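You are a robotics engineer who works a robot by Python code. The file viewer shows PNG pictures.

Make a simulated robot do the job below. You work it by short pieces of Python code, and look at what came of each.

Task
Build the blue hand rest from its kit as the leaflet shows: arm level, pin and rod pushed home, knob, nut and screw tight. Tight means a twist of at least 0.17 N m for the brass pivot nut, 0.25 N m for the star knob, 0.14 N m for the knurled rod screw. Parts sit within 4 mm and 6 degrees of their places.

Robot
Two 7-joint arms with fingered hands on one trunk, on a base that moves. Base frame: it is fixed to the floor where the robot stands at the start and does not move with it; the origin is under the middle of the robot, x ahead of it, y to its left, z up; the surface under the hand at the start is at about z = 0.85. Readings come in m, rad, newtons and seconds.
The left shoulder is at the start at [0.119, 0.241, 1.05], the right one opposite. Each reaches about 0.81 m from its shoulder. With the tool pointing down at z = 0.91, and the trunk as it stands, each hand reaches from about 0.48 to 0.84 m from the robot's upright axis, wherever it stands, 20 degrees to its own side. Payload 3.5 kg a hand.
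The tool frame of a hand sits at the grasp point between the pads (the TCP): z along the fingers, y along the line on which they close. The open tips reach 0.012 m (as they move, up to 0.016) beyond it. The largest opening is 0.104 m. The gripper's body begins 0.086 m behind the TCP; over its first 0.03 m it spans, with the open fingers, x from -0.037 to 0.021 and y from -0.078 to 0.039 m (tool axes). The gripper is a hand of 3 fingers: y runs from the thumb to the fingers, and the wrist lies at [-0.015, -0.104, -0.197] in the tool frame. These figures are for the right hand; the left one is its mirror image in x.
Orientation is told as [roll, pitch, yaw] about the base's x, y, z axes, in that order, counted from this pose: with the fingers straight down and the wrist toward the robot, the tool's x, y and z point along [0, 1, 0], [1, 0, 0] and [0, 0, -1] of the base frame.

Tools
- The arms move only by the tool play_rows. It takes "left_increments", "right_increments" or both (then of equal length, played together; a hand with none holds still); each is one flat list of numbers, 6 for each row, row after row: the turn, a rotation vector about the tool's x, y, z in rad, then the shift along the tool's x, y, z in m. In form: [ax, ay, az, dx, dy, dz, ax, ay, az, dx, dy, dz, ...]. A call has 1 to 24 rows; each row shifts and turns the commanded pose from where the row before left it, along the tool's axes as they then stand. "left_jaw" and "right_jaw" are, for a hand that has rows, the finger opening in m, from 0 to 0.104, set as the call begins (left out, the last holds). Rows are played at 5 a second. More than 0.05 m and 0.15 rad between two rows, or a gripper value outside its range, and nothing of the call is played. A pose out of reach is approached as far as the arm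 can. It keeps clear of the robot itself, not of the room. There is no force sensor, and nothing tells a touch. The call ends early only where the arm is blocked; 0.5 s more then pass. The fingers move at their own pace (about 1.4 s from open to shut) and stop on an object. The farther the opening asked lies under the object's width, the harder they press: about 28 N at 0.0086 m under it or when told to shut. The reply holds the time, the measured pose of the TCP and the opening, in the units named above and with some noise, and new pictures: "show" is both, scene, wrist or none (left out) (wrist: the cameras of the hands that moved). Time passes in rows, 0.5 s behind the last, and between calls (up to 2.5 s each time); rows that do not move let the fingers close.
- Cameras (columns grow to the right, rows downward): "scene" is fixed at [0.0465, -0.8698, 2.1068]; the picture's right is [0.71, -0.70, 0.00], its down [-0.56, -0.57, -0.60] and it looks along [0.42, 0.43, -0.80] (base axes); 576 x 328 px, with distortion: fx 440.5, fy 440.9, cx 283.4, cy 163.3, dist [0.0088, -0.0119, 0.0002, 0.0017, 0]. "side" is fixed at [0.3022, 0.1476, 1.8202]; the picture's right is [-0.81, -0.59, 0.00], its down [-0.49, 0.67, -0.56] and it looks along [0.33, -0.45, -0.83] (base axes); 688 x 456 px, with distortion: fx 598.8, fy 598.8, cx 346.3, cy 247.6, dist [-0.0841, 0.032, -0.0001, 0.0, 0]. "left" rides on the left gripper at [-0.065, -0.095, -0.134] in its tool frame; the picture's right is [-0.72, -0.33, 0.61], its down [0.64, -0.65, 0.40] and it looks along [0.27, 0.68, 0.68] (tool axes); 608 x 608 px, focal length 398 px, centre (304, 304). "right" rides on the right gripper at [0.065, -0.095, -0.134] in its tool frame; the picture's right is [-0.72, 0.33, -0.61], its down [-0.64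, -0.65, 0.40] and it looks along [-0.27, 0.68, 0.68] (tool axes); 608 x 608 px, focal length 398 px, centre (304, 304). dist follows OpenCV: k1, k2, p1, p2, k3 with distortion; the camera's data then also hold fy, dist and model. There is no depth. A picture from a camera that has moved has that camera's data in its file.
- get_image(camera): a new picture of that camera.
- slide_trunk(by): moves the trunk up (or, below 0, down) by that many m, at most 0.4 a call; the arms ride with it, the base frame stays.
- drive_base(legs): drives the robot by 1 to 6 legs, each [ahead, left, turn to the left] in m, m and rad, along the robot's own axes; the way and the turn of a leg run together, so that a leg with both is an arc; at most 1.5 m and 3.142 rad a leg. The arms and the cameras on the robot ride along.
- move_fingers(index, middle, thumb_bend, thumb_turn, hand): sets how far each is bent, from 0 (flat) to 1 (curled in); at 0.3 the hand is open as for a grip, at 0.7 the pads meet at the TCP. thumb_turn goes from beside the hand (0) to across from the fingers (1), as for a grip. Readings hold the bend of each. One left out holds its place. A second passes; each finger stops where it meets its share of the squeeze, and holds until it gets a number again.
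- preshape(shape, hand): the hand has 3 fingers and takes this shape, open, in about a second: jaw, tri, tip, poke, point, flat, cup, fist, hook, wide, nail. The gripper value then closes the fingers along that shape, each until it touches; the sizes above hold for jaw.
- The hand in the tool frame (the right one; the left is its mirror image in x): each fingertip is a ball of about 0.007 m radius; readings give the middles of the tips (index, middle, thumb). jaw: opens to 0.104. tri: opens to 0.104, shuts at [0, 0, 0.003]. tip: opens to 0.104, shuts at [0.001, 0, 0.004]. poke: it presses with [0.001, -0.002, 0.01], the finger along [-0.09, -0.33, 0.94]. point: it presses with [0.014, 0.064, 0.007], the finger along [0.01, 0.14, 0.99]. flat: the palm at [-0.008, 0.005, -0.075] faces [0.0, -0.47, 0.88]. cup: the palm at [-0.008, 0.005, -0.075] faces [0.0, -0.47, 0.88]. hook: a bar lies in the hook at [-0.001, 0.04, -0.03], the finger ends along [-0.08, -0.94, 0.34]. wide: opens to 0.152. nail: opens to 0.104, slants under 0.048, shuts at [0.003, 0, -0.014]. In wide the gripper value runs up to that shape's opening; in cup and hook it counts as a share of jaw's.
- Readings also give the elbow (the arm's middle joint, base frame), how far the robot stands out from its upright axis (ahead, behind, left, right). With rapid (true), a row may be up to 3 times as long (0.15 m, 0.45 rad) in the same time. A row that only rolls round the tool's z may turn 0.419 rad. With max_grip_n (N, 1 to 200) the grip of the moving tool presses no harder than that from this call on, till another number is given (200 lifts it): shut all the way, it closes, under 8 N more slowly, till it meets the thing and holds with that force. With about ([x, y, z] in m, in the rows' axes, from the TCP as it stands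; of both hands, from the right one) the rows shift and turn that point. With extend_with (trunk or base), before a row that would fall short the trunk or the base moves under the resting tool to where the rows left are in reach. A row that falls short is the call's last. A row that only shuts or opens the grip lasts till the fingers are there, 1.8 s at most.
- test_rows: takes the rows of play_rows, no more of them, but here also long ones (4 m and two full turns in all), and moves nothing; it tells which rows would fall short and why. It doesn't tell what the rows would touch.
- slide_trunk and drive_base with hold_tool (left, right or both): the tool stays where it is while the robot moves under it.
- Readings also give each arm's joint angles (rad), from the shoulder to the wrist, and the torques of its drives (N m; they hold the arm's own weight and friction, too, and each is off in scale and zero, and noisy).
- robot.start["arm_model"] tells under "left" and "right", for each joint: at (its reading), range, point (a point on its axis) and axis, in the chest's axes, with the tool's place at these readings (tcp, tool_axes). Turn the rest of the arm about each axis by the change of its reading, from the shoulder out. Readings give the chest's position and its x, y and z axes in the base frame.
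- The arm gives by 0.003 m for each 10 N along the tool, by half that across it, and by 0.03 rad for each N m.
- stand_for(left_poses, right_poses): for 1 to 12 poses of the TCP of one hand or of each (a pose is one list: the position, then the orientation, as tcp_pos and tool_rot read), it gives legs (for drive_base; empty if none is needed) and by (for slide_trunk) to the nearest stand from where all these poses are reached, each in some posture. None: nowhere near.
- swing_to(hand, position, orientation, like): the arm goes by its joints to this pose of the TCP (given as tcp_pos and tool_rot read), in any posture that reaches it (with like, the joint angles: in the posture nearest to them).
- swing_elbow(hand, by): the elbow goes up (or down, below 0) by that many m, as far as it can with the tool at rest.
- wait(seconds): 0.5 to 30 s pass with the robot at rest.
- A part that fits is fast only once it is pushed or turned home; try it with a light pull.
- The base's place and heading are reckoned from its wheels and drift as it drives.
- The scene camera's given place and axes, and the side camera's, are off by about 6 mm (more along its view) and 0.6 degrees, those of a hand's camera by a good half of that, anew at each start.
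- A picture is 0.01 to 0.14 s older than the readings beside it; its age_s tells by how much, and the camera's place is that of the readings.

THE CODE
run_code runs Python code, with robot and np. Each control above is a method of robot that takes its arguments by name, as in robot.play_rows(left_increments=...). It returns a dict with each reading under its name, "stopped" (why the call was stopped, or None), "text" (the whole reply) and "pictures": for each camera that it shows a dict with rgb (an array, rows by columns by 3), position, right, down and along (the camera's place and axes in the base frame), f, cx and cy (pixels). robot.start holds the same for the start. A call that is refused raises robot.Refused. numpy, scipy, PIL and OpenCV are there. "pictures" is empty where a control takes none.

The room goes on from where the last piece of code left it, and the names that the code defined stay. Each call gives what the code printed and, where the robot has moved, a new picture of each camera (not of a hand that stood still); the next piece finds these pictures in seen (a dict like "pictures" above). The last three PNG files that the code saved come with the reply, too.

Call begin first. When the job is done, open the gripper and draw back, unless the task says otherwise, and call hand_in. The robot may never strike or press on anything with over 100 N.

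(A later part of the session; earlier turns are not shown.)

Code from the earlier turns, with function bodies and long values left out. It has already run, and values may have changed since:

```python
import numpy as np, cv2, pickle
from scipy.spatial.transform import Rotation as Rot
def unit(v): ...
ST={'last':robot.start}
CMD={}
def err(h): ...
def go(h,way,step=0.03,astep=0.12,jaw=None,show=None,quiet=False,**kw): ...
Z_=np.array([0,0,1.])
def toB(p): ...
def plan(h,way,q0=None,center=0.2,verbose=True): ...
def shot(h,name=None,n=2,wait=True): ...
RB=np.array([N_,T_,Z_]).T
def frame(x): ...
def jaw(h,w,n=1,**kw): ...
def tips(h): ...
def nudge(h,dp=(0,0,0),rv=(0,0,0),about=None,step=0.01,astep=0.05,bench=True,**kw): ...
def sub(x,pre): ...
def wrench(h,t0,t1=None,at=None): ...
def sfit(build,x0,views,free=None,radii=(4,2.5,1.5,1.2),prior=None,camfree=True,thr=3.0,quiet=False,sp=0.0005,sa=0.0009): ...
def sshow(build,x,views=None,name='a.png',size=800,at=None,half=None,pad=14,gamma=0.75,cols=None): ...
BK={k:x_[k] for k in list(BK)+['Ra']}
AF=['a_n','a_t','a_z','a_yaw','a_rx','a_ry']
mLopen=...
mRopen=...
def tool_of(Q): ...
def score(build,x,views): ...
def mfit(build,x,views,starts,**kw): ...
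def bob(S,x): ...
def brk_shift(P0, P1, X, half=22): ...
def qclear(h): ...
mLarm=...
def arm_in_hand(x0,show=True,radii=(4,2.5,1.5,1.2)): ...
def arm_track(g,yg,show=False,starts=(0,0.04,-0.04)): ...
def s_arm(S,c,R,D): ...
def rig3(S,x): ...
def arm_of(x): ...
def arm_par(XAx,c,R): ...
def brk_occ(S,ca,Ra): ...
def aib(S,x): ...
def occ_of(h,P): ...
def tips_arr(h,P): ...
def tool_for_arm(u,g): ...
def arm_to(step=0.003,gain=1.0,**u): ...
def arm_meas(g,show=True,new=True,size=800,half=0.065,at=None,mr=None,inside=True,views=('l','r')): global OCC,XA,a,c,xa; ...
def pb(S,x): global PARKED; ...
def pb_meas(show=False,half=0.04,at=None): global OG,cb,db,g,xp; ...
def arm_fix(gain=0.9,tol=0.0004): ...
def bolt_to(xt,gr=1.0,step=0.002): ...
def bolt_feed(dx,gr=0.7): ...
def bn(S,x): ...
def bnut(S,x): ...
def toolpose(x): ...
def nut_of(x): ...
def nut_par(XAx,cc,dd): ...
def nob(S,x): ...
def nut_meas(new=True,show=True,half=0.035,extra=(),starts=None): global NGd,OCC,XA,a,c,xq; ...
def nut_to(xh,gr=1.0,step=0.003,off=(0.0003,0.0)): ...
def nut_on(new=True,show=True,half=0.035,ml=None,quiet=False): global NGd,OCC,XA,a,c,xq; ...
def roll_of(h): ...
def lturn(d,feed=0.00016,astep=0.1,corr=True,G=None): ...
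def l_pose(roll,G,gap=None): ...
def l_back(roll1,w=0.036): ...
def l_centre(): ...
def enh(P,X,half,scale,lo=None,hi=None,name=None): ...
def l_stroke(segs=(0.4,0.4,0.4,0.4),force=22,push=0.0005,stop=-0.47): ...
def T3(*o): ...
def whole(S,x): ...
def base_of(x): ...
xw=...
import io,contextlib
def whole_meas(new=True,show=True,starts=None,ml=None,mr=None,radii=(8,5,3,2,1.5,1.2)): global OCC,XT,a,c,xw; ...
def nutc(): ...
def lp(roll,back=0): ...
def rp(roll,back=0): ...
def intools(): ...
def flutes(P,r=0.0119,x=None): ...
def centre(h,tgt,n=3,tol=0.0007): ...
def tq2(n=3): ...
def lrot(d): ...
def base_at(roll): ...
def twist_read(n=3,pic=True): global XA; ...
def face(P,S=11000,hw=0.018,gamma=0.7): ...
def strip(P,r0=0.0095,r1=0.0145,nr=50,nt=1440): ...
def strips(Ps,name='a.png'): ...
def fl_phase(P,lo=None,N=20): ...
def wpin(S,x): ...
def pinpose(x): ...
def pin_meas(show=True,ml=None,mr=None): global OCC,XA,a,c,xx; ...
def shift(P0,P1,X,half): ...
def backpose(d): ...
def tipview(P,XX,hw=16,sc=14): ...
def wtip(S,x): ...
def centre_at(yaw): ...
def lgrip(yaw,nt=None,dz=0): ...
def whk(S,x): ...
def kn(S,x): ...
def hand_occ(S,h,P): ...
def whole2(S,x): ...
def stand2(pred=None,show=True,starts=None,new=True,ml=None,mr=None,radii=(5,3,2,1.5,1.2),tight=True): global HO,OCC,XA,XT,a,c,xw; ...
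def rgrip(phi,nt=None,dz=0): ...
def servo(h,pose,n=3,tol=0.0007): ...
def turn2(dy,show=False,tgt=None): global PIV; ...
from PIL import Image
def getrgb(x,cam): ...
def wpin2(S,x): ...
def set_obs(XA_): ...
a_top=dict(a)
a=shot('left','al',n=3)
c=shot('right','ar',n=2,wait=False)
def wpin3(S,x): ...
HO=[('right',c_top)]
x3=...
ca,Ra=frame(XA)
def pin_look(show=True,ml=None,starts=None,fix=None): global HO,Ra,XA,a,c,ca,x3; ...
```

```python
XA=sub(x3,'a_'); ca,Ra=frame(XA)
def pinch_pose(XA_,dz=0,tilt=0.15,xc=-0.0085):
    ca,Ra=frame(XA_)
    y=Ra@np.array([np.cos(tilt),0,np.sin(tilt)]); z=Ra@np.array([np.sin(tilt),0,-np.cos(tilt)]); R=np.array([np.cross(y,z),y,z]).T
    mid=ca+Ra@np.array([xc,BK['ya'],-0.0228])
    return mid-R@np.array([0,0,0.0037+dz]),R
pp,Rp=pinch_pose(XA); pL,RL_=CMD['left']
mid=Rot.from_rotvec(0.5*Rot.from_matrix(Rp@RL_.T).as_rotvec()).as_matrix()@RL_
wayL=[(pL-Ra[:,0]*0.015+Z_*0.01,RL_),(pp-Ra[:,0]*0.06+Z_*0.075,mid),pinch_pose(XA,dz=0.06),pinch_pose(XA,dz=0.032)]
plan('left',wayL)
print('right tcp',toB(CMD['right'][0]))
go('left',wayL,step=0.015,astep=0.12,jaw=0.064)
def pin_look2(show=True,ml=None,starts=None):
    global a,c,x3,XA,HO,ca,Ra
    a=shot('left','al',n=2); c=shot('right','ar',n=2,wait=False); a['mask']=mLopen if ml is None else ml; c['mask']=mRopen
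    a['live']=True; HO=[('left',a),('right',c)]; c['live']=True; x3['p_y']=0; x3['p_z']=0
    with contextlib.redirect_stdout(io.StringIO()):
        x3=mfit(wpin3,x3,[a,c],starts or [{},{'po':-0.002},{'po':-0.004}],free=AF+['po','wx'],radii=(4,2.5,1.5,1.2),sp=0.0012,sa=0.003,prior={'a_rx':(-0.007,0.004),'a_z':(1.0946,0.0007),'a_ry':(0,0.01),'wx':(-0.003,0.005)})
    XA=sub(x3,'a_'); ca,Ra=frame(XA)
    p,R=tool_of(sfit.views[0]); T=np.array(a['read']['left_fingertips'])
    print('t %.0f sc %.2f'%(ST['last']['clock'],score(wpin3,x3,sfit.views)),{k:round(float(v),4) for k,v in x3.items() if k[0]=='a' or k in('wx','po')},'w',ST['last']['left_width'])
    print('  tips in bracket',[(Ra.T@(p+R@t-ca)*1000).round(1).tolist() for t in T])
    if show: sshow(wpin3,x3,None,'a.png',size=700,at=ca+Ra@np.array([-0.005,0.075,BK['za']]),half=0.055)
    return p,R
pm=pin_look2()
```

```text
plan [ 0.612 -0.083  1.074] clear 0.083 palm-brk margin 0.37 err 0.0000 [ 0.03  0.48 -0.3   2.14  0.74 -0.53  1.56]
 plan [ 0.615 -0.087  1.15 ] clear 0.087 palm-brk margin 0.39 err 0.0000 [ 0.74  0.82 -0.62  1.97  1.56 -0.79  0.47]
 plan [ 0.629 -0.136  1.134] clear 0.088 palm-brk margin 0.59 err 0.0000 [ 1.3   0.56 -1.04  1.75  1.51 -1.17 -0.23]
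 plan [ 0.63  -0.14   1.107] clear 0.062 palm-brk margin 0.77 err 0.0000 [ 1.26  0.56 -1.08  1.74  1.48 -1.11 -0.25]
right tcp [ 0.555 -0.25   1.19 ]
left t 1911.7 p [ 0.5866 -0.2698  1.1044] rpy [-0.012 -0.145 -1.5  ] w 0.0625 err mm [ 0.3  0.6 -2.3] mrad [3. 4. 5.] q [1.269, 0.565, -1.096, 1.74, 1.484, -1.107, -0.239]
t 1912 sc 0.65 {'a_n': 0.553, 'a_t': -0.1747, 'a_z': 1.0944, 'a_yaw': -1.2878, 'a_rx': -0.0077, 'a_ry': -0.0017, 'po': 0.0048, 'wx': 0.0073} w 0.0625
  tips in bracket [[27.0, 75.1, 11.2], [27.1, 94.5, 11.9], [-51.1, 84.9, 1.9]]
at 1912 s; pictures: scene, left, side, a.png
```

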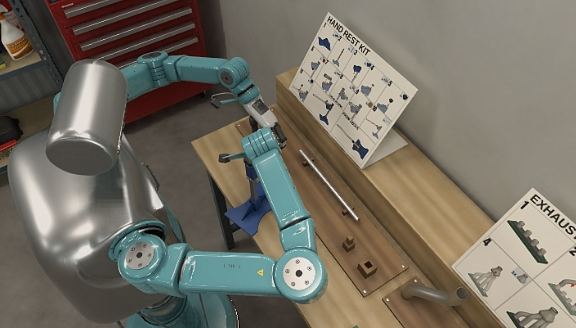

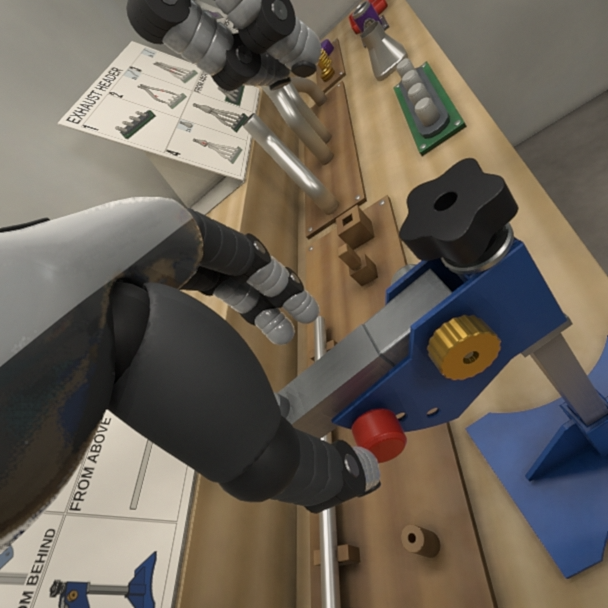

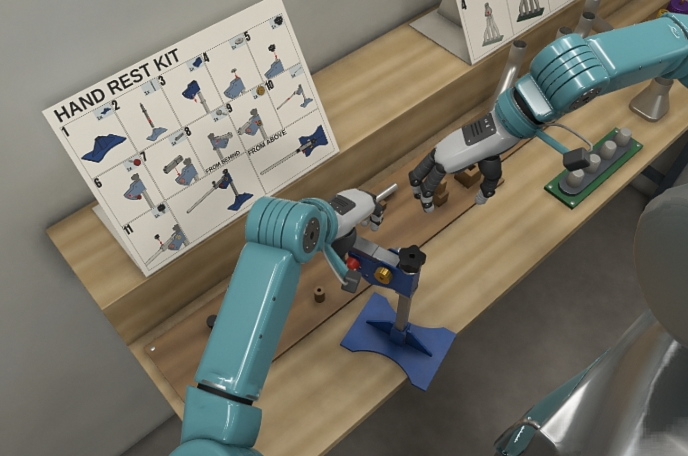

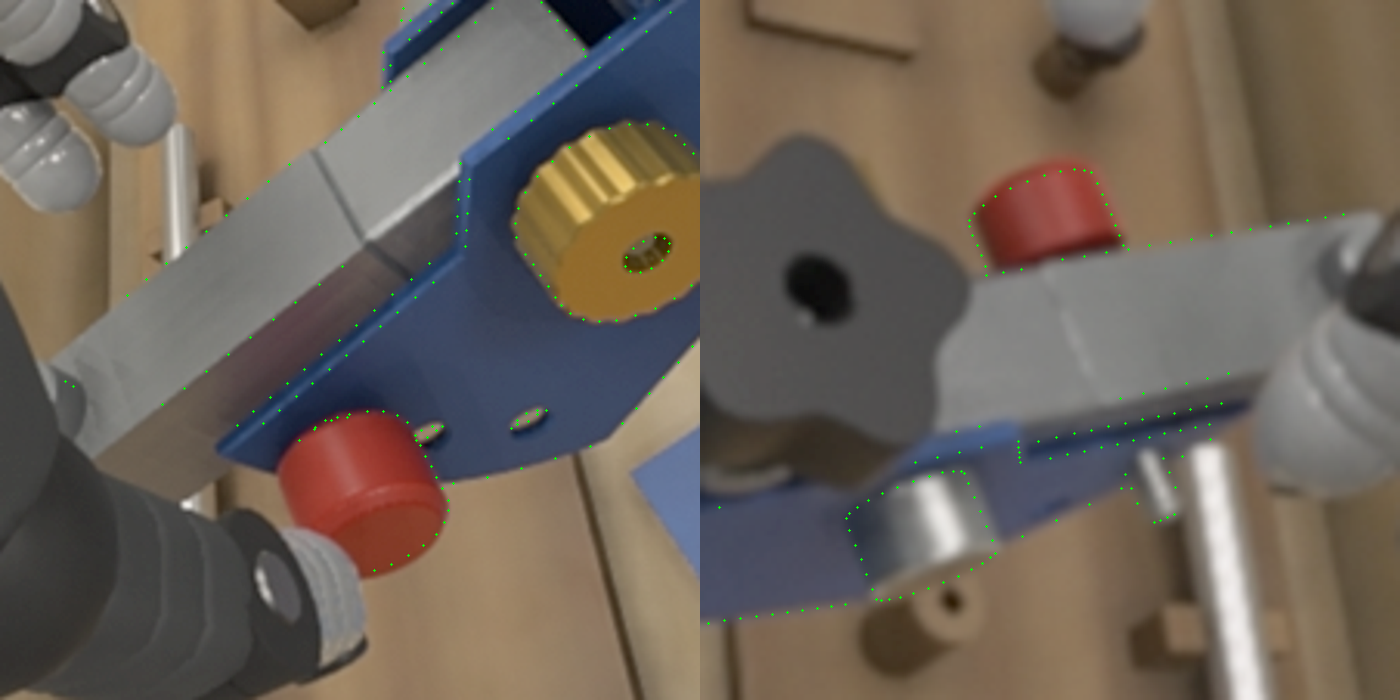

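```python
Rl=CMD['left'][1]
nudge('left',Rl[:,2]*0.0295+Ra@np.array([-0.001,-0.0012,0]),bench=False,step=0.005,quiet=True)
pm=pin_look2()
```

```text
t 1914 sc 0.65 {'a_n': 0.5524, 'a_t': -0.1752, 'a_z': 1.0946, 'a_yaw': -1.2867, 'a_rx': -0.008, 'a_ry': -0.0023, 'po': 0.0046, 'wx': -0.0049} w 0.0625
  tips in bracket [[29.2, 73.1, -16.5], [29.2, 92.5, -15.8], [-49.0, 83.0, -25.7]]
at 1914 s; pictures: scene, left, side, a.png
```

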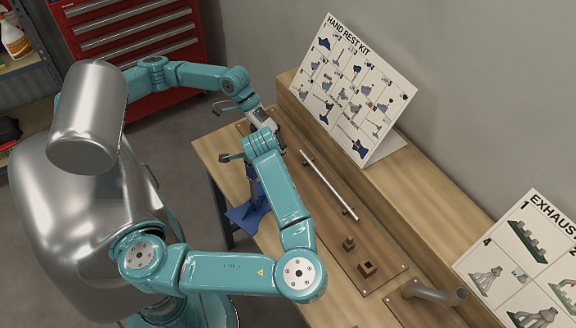

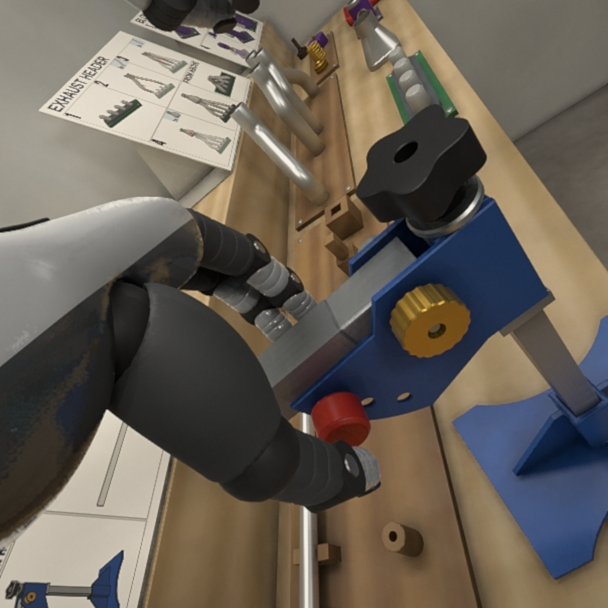

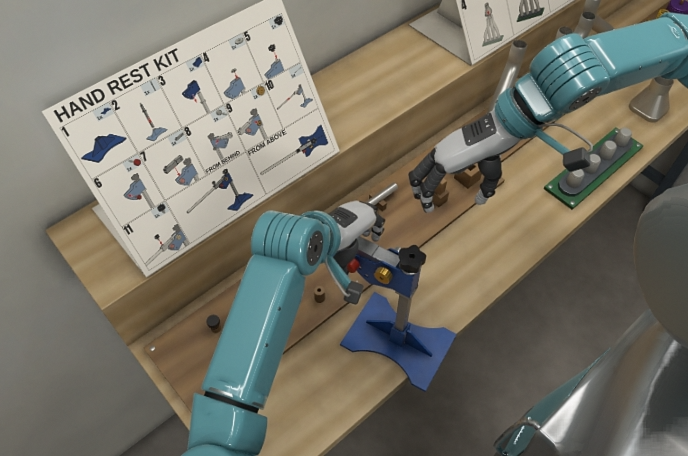

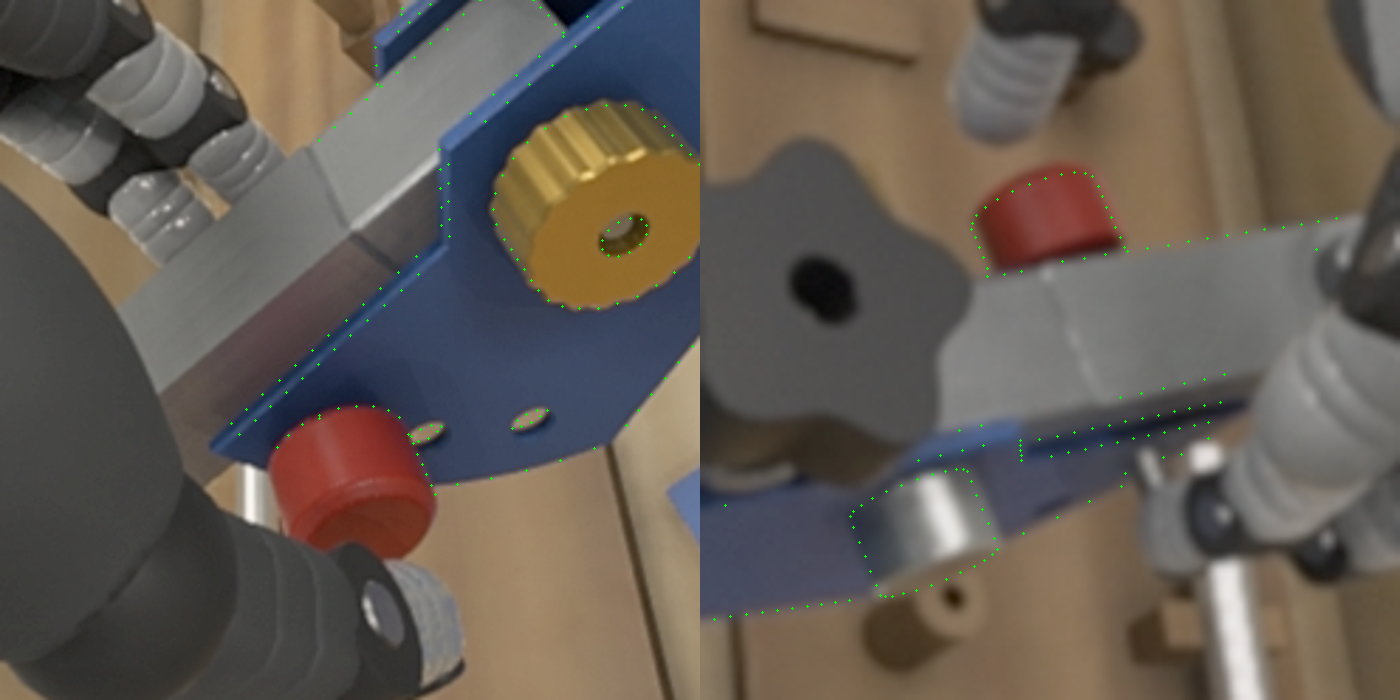

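```python
nudge('left',Ra@np.array([0.0018,0.0005,-0.0018]),bench=False,step=0.002,quiet=True)
r=jaw('left',0.034,n=4,max_grip_n=22); tips('left')
pm=pin_look2(ml=mLarm); tips('left'); print((Ra.T@err('left')[0]*1000).round(1))
Image.open('a.png').save('b.png')
r=jaw('left',0.062,n=4); tips('left')
pm=pin_look2()
```

```text
tri w 0.0338 [[-0.0085, 0.0238, 0.0039], [0.0084, 0.0239, 0.004], [-0.0014, -0.0265, 0.0037]] [0.56, 0.57, 0.57, 1.0]
t 1918 sc 0.15 {'a_n': 0.552, 'a_t': -0.1744, 'a_z': 1.0949, 'a_yaw': -1.2861, 'a_rx': -0.011, 'a_ry': -0.0048, 'po': 0.0025, 'wx': -0.003} w 0.0364
  tips in bracket [[19.5, 72.8, -12.3], [19.6, 89.7, -12.3], [-32.5, 80.4, -19.5]]
tri w 0.0364 [[-0.0085, 0.0238, 0.0039], [0.0084, 0.0239, 0.004], [-0.001, -0.0287, 0.0036]] [0.57, 0.57, 0.55, 1.0]
[ 1.7 -3.   7.3]
tri w 0.0669 [[-0.0088, 0.0369, 0.0044], [0.0076, 0.0367, 0.0046], [-0.0006, -0.0379, -0.0002]] [0.46, 0.47, 0.35, 1.0]
t 1925 sc 0.15 {'a_n': 0.5518, 'a_t': -0.1747, 'a_z': 1.0952, 'a_yaw': -1.2604, 'a_rx': -0.0058, 'a_ry': -0.0062, 'po': -0.0016, 'wx': -0.007} w 0.0669
  tips in bracket [[37.1, 69.8, -12.3], [37.4, 86.2, -12.6], [-37.4, 80.2, -18.0]]
at 1925 s; pictures: scene, left, side, b.png, a.png
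```

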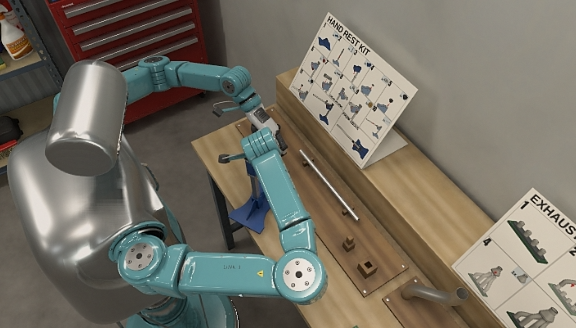

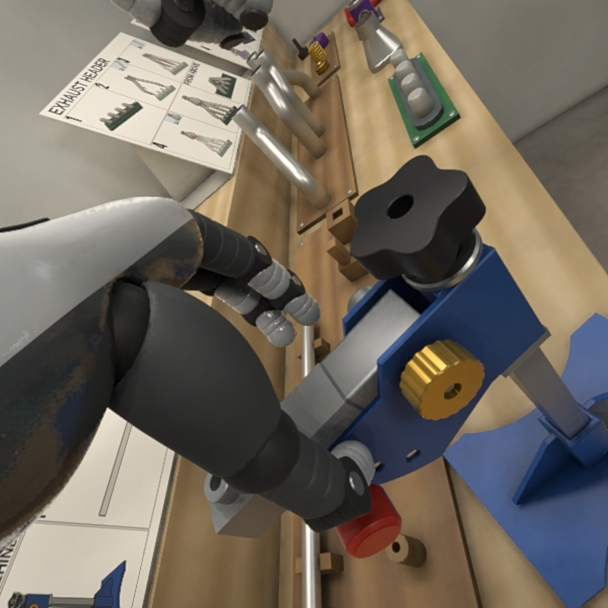

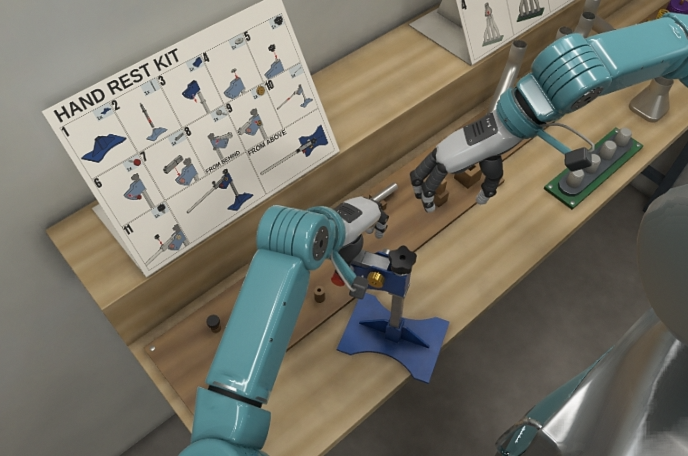

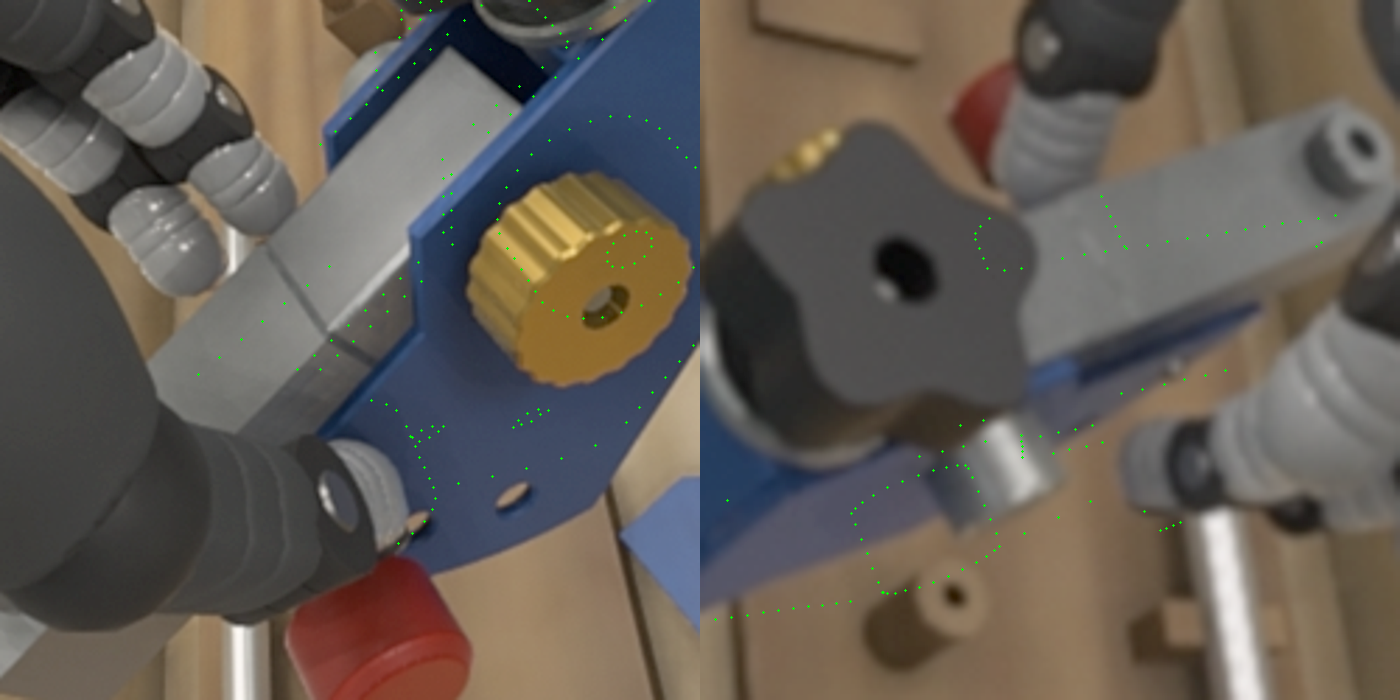

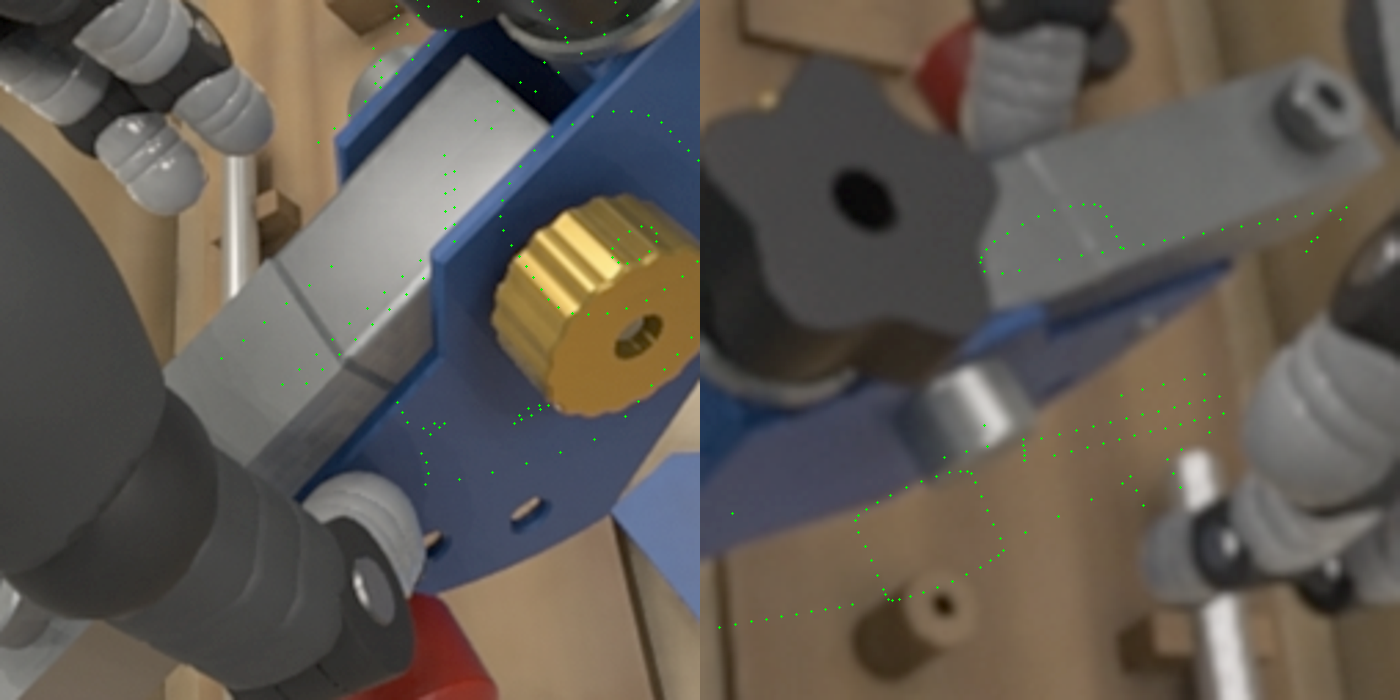

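```python
r=ST['last']
print('chest',r['chest position'],r['chest axes'],r['trunk travel left (down, up)'], r['robot x, y, heading'])
print('chest before',a_top['read']['chest position'],a_top['read']['chest axes'],a_top['read']['trunk travel left (down, up)'],a_top['read']['robot x, y, heading'])
for h in ('left','right'): print(h,(RB.T@err(h)[0]*1000).round(1),err(h)[1].round(3),np.round(r[h+'_joint torques'],2))
Xb=dict(XA)
pred=dict(Xb); pred.update(n=0.553,t=-0.160,yaw=-1.08,z=1.0946,rx=-0.007,ry=0)
a['mask']=mLopen; c['mask']=mRopen; OCC=[]; HO=[('left',a),('right',c)]
x=dict(xw); x.update({'a_'+k:v for k,v in pred.items()}); x.update(pz=0,prx=0.005,pry=0,pl=0)
st=[{'a_n':dn,'a_t':dt,'a_yaw':dy} for dn in (0,0.006) for dt in (-0.005,0,0.005) for dy in (-0.04,0,0.04)]
xw=mfit(whole2,x,[a,c],st,free=AF+['pl','prx','pry','pz'],radii=(10,7,5,3,2,1.5,1.2),prior={'prx':(0.005,0.01),'pry':(0,0.01),'pz':(0,0.001),'pl':(0,0.025)},sp=0.0008,sa=0.002)
cb_,Rb_=base_of(xw); print('base',toB(cb_).round(4),[round(float((cb_+Rb_@np.array([0.062*sx,0.0853*sy,-0.0566]))[2]-0.85)*1000,1) for sx in (-1,1) for sy in (-1,1)])
sshow(whole2,xw,None,'a.png',size=800)
```

```text
chest [0.1385, -0.2016, 1.2954] [[0.9741, -0.2163, -0.0665], [0.2169, 0.9762, 0.0012], [0.0647, -0.0156, 0.9978]] [-0.39, 0.364] [0.1151, -0.1957, -0.214]
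chest before [0.1403, -0.2005, 1.298] [[0.9741, -0.2163, -0.0659], [0.2168, 0.9762, 0.0], [0.0643, -0.0143, 0.9978]] [-0.39, 0.364] [0.1151, -0.1957, -0.214]
left [-2.4 -4.2  6. ] [0.005 0.003 0.005] [ 8.86  6.02  2.94 -1.46 -1.44 -1.53 -0.56]
right [-4.1 -0.8  0. ] [ 0.009  0.001 -0.004] [11.94 -1.13  6.64 -0.9  -0.24  0.46  0.05]
score 0.68 a_n=0.5599 a_t=-0.1640 a_z=1.0961 a_yaw=-1.1217 a_rx=-0.0082 a_ry=-0.0417 pl=-0.0001 prx=0.0076 pry=0.0094 pz=-0.0012
base [ 0.5619 -0.1718  0.9069] [-1.6, -1.7, 2.4, 2.3]
at 1925 s; pictures: a.png
```

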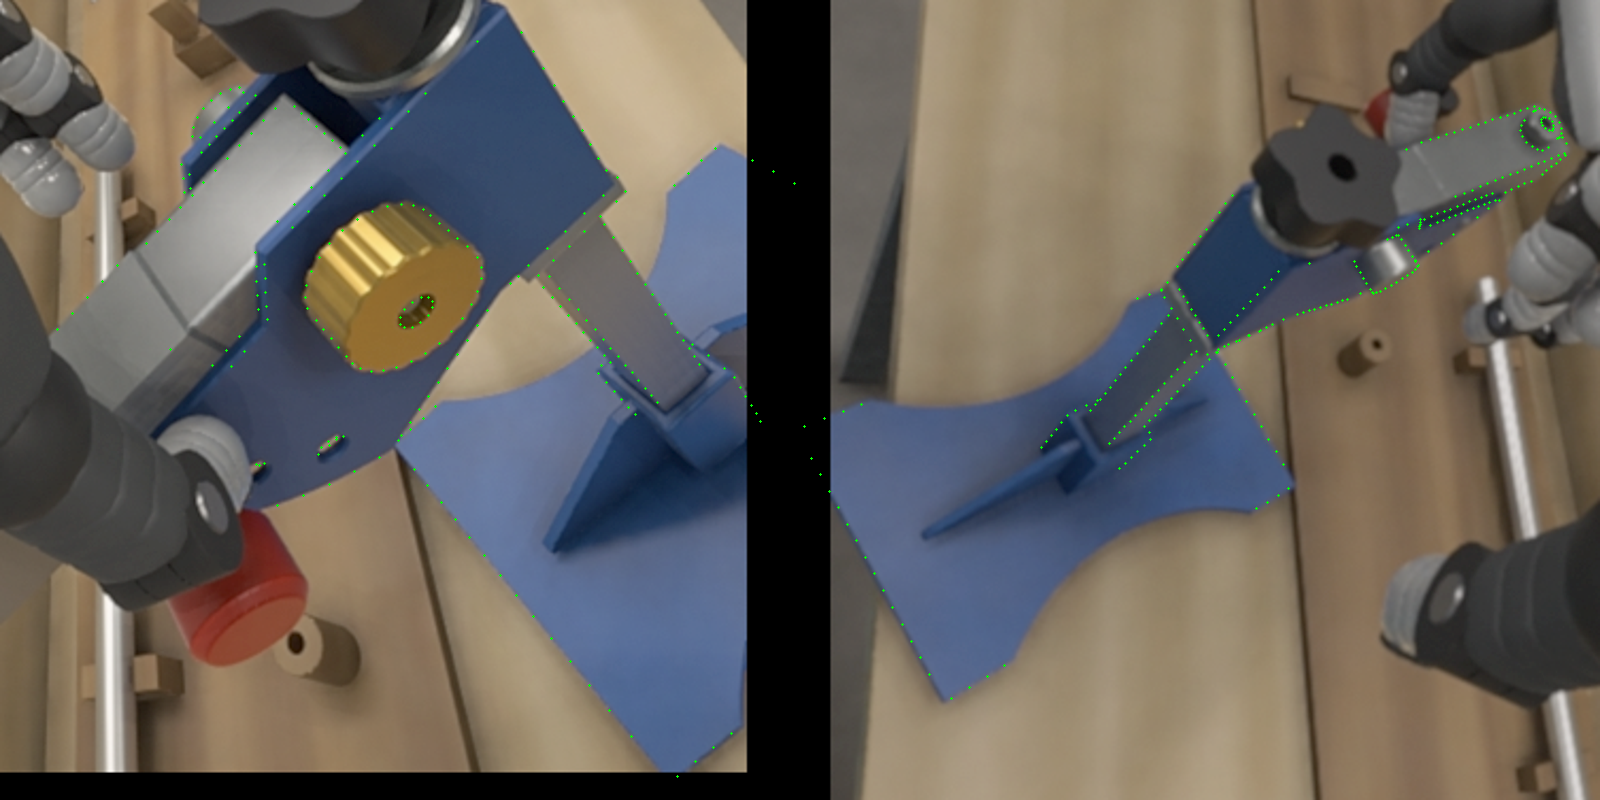

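```python
XA=sub(xw,'a_'); ca,Ra=frame(XA)
def tips_b(h,i):
    p,R=tool_of(sfit.views[i]); T=np.array(ST['last'][h+'_fingertips']); ca,Ra=frame(XA)
    return [(Ra.T@(p+R@t-ca)*1000).round(1).tolist() for t in T]
print(tips_b('left',0))
print('wrench',wrench('left',np.array(a_top['read']['left_joint torques'])).round(2))
xb=unit(Ra[:,0]*[1,1,0])
for k in range(3):
    nudge('left',xb*0.004+Z_*0.002,bench=False,step=0.0015,quiet=True)
    pred=dict(XA); pred['ry']=min(0,XA['ry']+0.012); d=toB(xb)*0.003; pred['n']+=d[0]; pred['t']+=d[1]
    stand2(pred=pred,show=(k==2),ml=mLopen,mr=mRopen,tight=False,radii=(7,5,3,2,1.5,1.2))
    print('   tips',tips_b('left',0),'err',(RB.T@err('left')[0]*1000).round(1),'wr',wrench('left',np.array(a_top['read']['left_joint torques']))[:3].round(1))
    if XA['ry']>-0.008: sshow(whole2,xw,None,'a.png',size=800); break
```

```text
[[50.8, 52.9, -15.1], [53.3, 69.1, -15.5], [-21.8, 73.2, -17.8]]
wrench [  0.91  11.97 -10.47  -0.94  -0.43  -0.  ]
t 1926 sc 0.71 brk [ 0.5619 -0.1676  1.0954 -1.1187 -0.0113 -0.0245] base 0.5620 -0.1726 yaw -1.123 cz [-0.0, -0.9, 1.9, 1.0]
   tips [[51.2, 53.4, -12.9], [53.7, 69.6, -13.2], [-22.2, 74.2, -17.8]] err [-2.4 -3.5  3.6] wr [ 0.8 11.6 -8.5]
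t 1928 sc 0.69 brk [ 0.5631 -0.1683  1.0949 -1.1167 -0.0101 -0.0123] base 0.5624 -0.1712 yaw -1.119 cz [0.3, -0.5, 0.4, -0.3]
   tips [[53.1, 53.6, -10.7], [55.7, 69.8, -10.9], [-22.4, 76.2, -16.1]] err [-0.8 -2.2  3.9] wr [ 1.8  8.  -5.5]
t 1930 sc 0.66 brk [ 0.563  -0.1697  1.0945 -1.1149 -0.0085 -0.0096] base 0.5624 -0.1721 yaw -1.119 cz [-0.3, -1.0, -0.2, -0.9]
   tips [[54.3, 56.7, -11.1], [56.9, 72.9, -11.3], [-28.7, 82.1, -17.2]] err [ 0.2 -0.6  0.8] wr [-1.6  4.9 -3.4]
at 1930 s; pictures: scene, left, side, a.png
```

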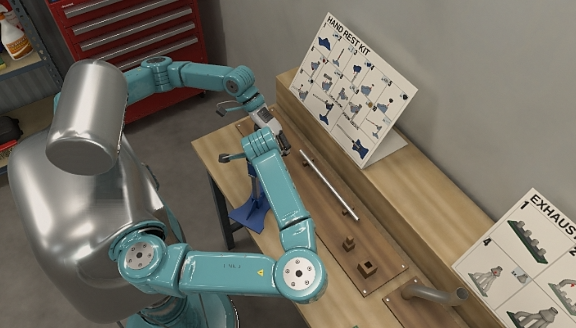

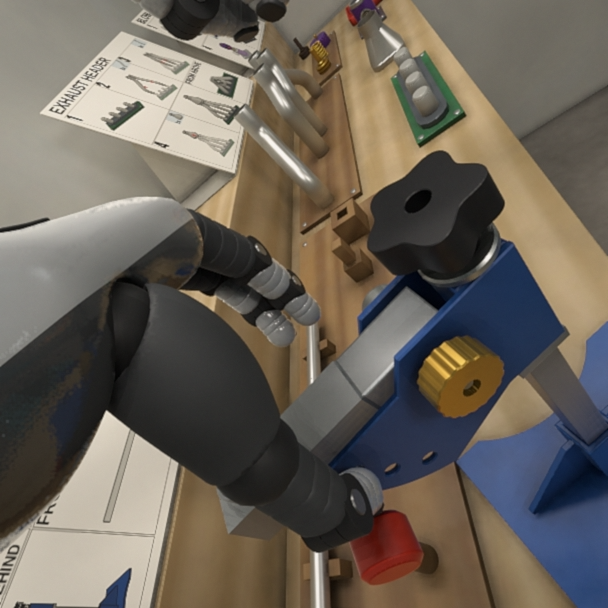

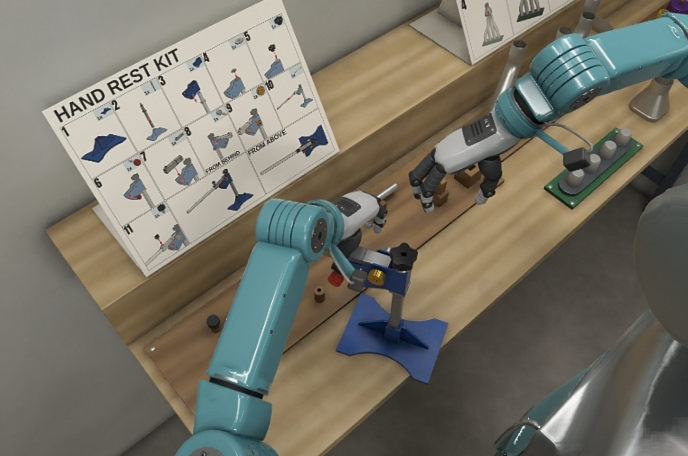

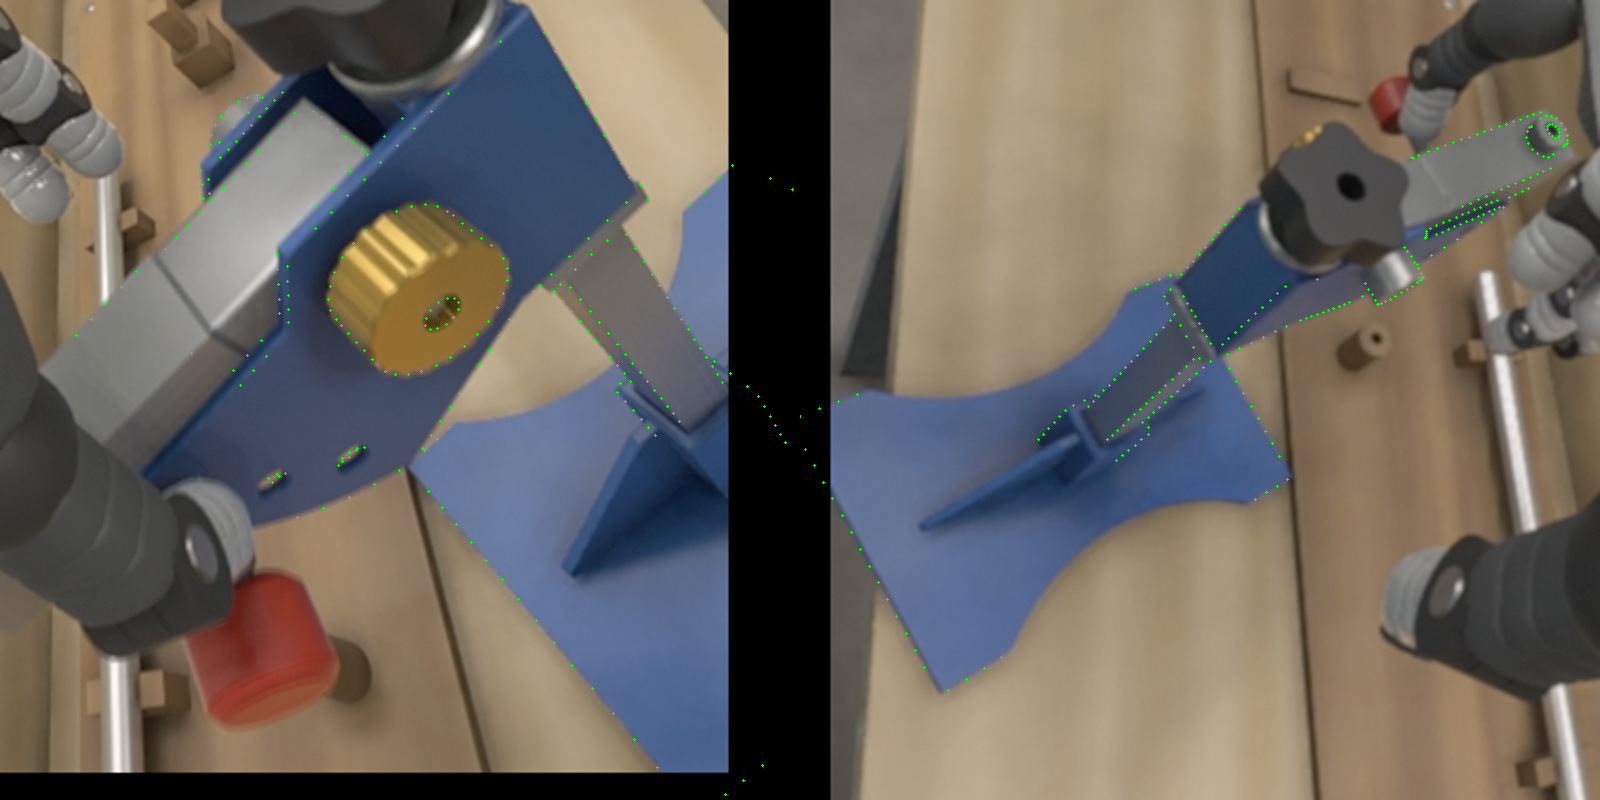

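```python
tips('left')
x3.update({'a_'+k:v for k,v in XA.items()}); x3.update(po=0.028,p_y=0,p_z=0.1,wx=0.0)
a['live']=True; c['live']=True; HO=[('left',a),('right',c)]
x3=mfit(wpin3,x3,[a,c],[{'po':d,'p_z':pz,'p_y':py} for d in (-0.004,0,0.004) for pz in (-0.1,0,0.1) for py in (-0.08,0,0.08)],free=['po','p_y','p_z','wx'],radii=(7,4,2.5,1.5,1.2),sp=0.0012,sa=0.003)
ca,Ra=frame(XA)
sshow(wpin3,x3,None,'a.png',size=800,at=ca+Ra@np.array([-0.02,BK['ya'],BK['za']]),half=0.055)
```

```text
tri w 0.0687 [[-0.0088, 0.0369, 0.0044], [0.0076, 0.0367, 0.0046], [0.002, -0.0493, -0.0008]] [0.46, 0.47, 0.38, 1.0]
score 0.65 po=0.0206 p_y=-0.1870 p_z=0.0241 wx=0.0132
at 1930 s; pictures: a.png
```

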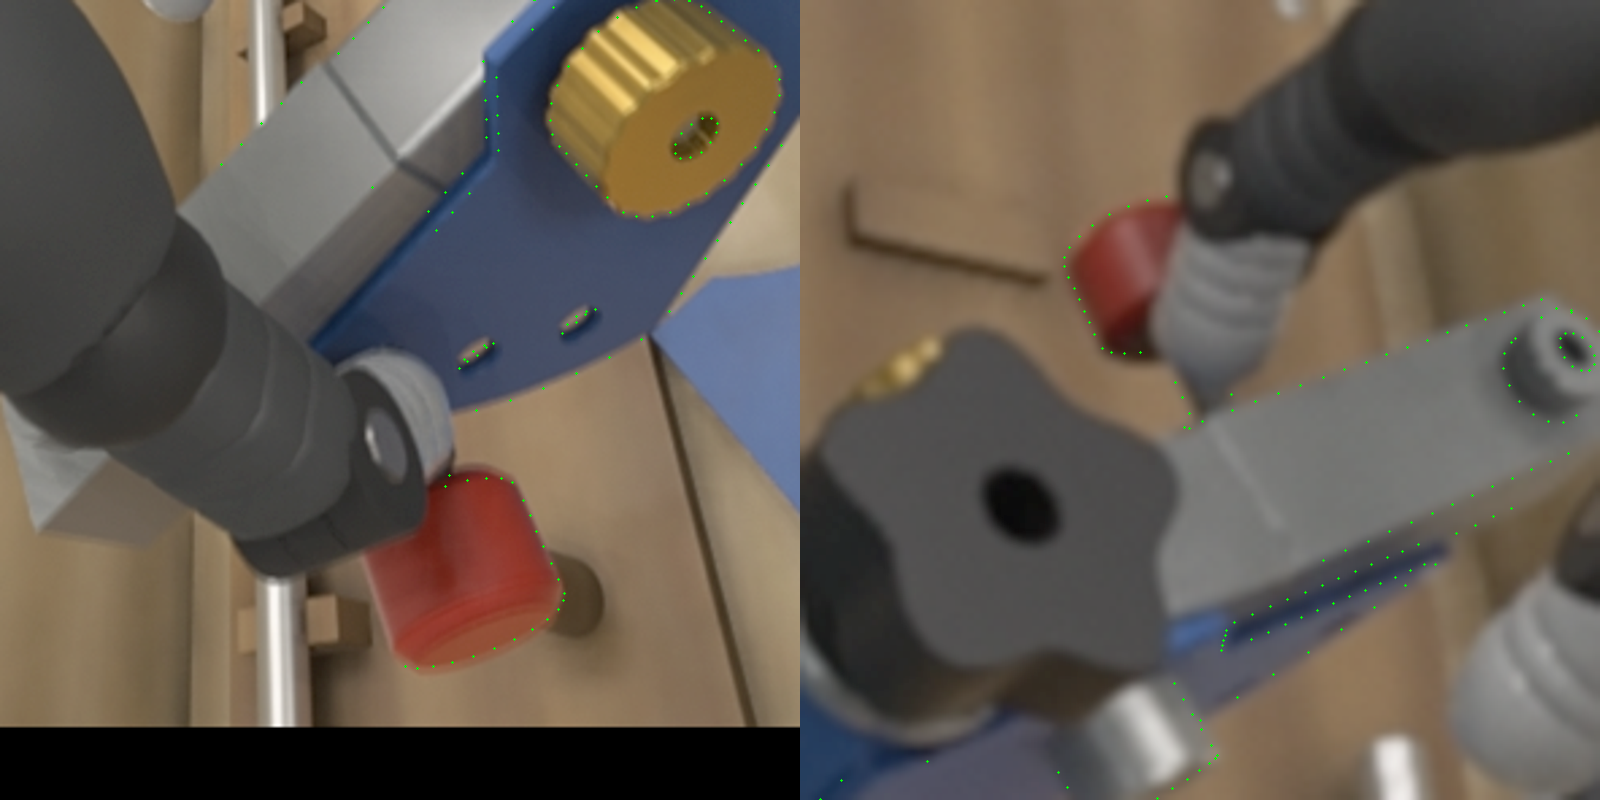

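```python
nudge('left',xb*0.002+Z_*0.012,bench=False,step=0.006,quiet=True)
nudge('left',Z_*0.025,bench=False,step=0.01,quiet=True)
tips('left')
a=shot('left','al',n=2); c=shot('right','ar',n=2,wait=False); a['mask']=mLopen; c['mask']=mRopen; a['live']=True; c['live']=True; HO=[('left',a),('right',c)]
x3=mfit(wpin3,x3,[a,c],[{'po':d,'p_z':pz,'p_y':py} for d in (0,0.004) for pz in (-0.1,0,0.1) for py in (-0.05,0.05,0.15)],free=AF+['po','p_y','p_z','wx'],radii=(7,4,2.5,1.5,1.2),sp=0.0012,sa=0.003,prior={'a_rx':(-0.007,0.004),'a_z':(1.0946,0.0007),'a_ry':(0,0.01)})
XA=sub(x3,'a_'); ca,Ra=frame(XA); tips('left')
sshow(wpin3,x3,None,'a.png',size=800,at=ca+Ra@np.array([-0.02,BK['ya'],BK['za']]),half=0.055)
```

```text
tri w 0.062 [[-0.0088, 0.0369, 0.0044], [0.0076, 0.0367, 0.0046], [0.0007, -0.0402, 0.0035]] [0.46, 0.47, 0.46, 0.99]
score 0.60 a_n=0.5630 a_t=-0.1699 a_z=1.0941 a_yaw=-1.1248 a_rx=-0.0052 a_ry=-0.0014 po=0.0212 p_y=-0.1774 p_z=-0.1002 wx=-0.0009
tri w 0.062 [[-0.0088, 0.0369, 0.0044], [0.0076, 0.0367, 0.0046], [0.0007, -0.0402, 0.0035]] [0.46, 0.47, 0.46, 0.99]
at 1933 s; pictures: scene, left, side, a.png
```

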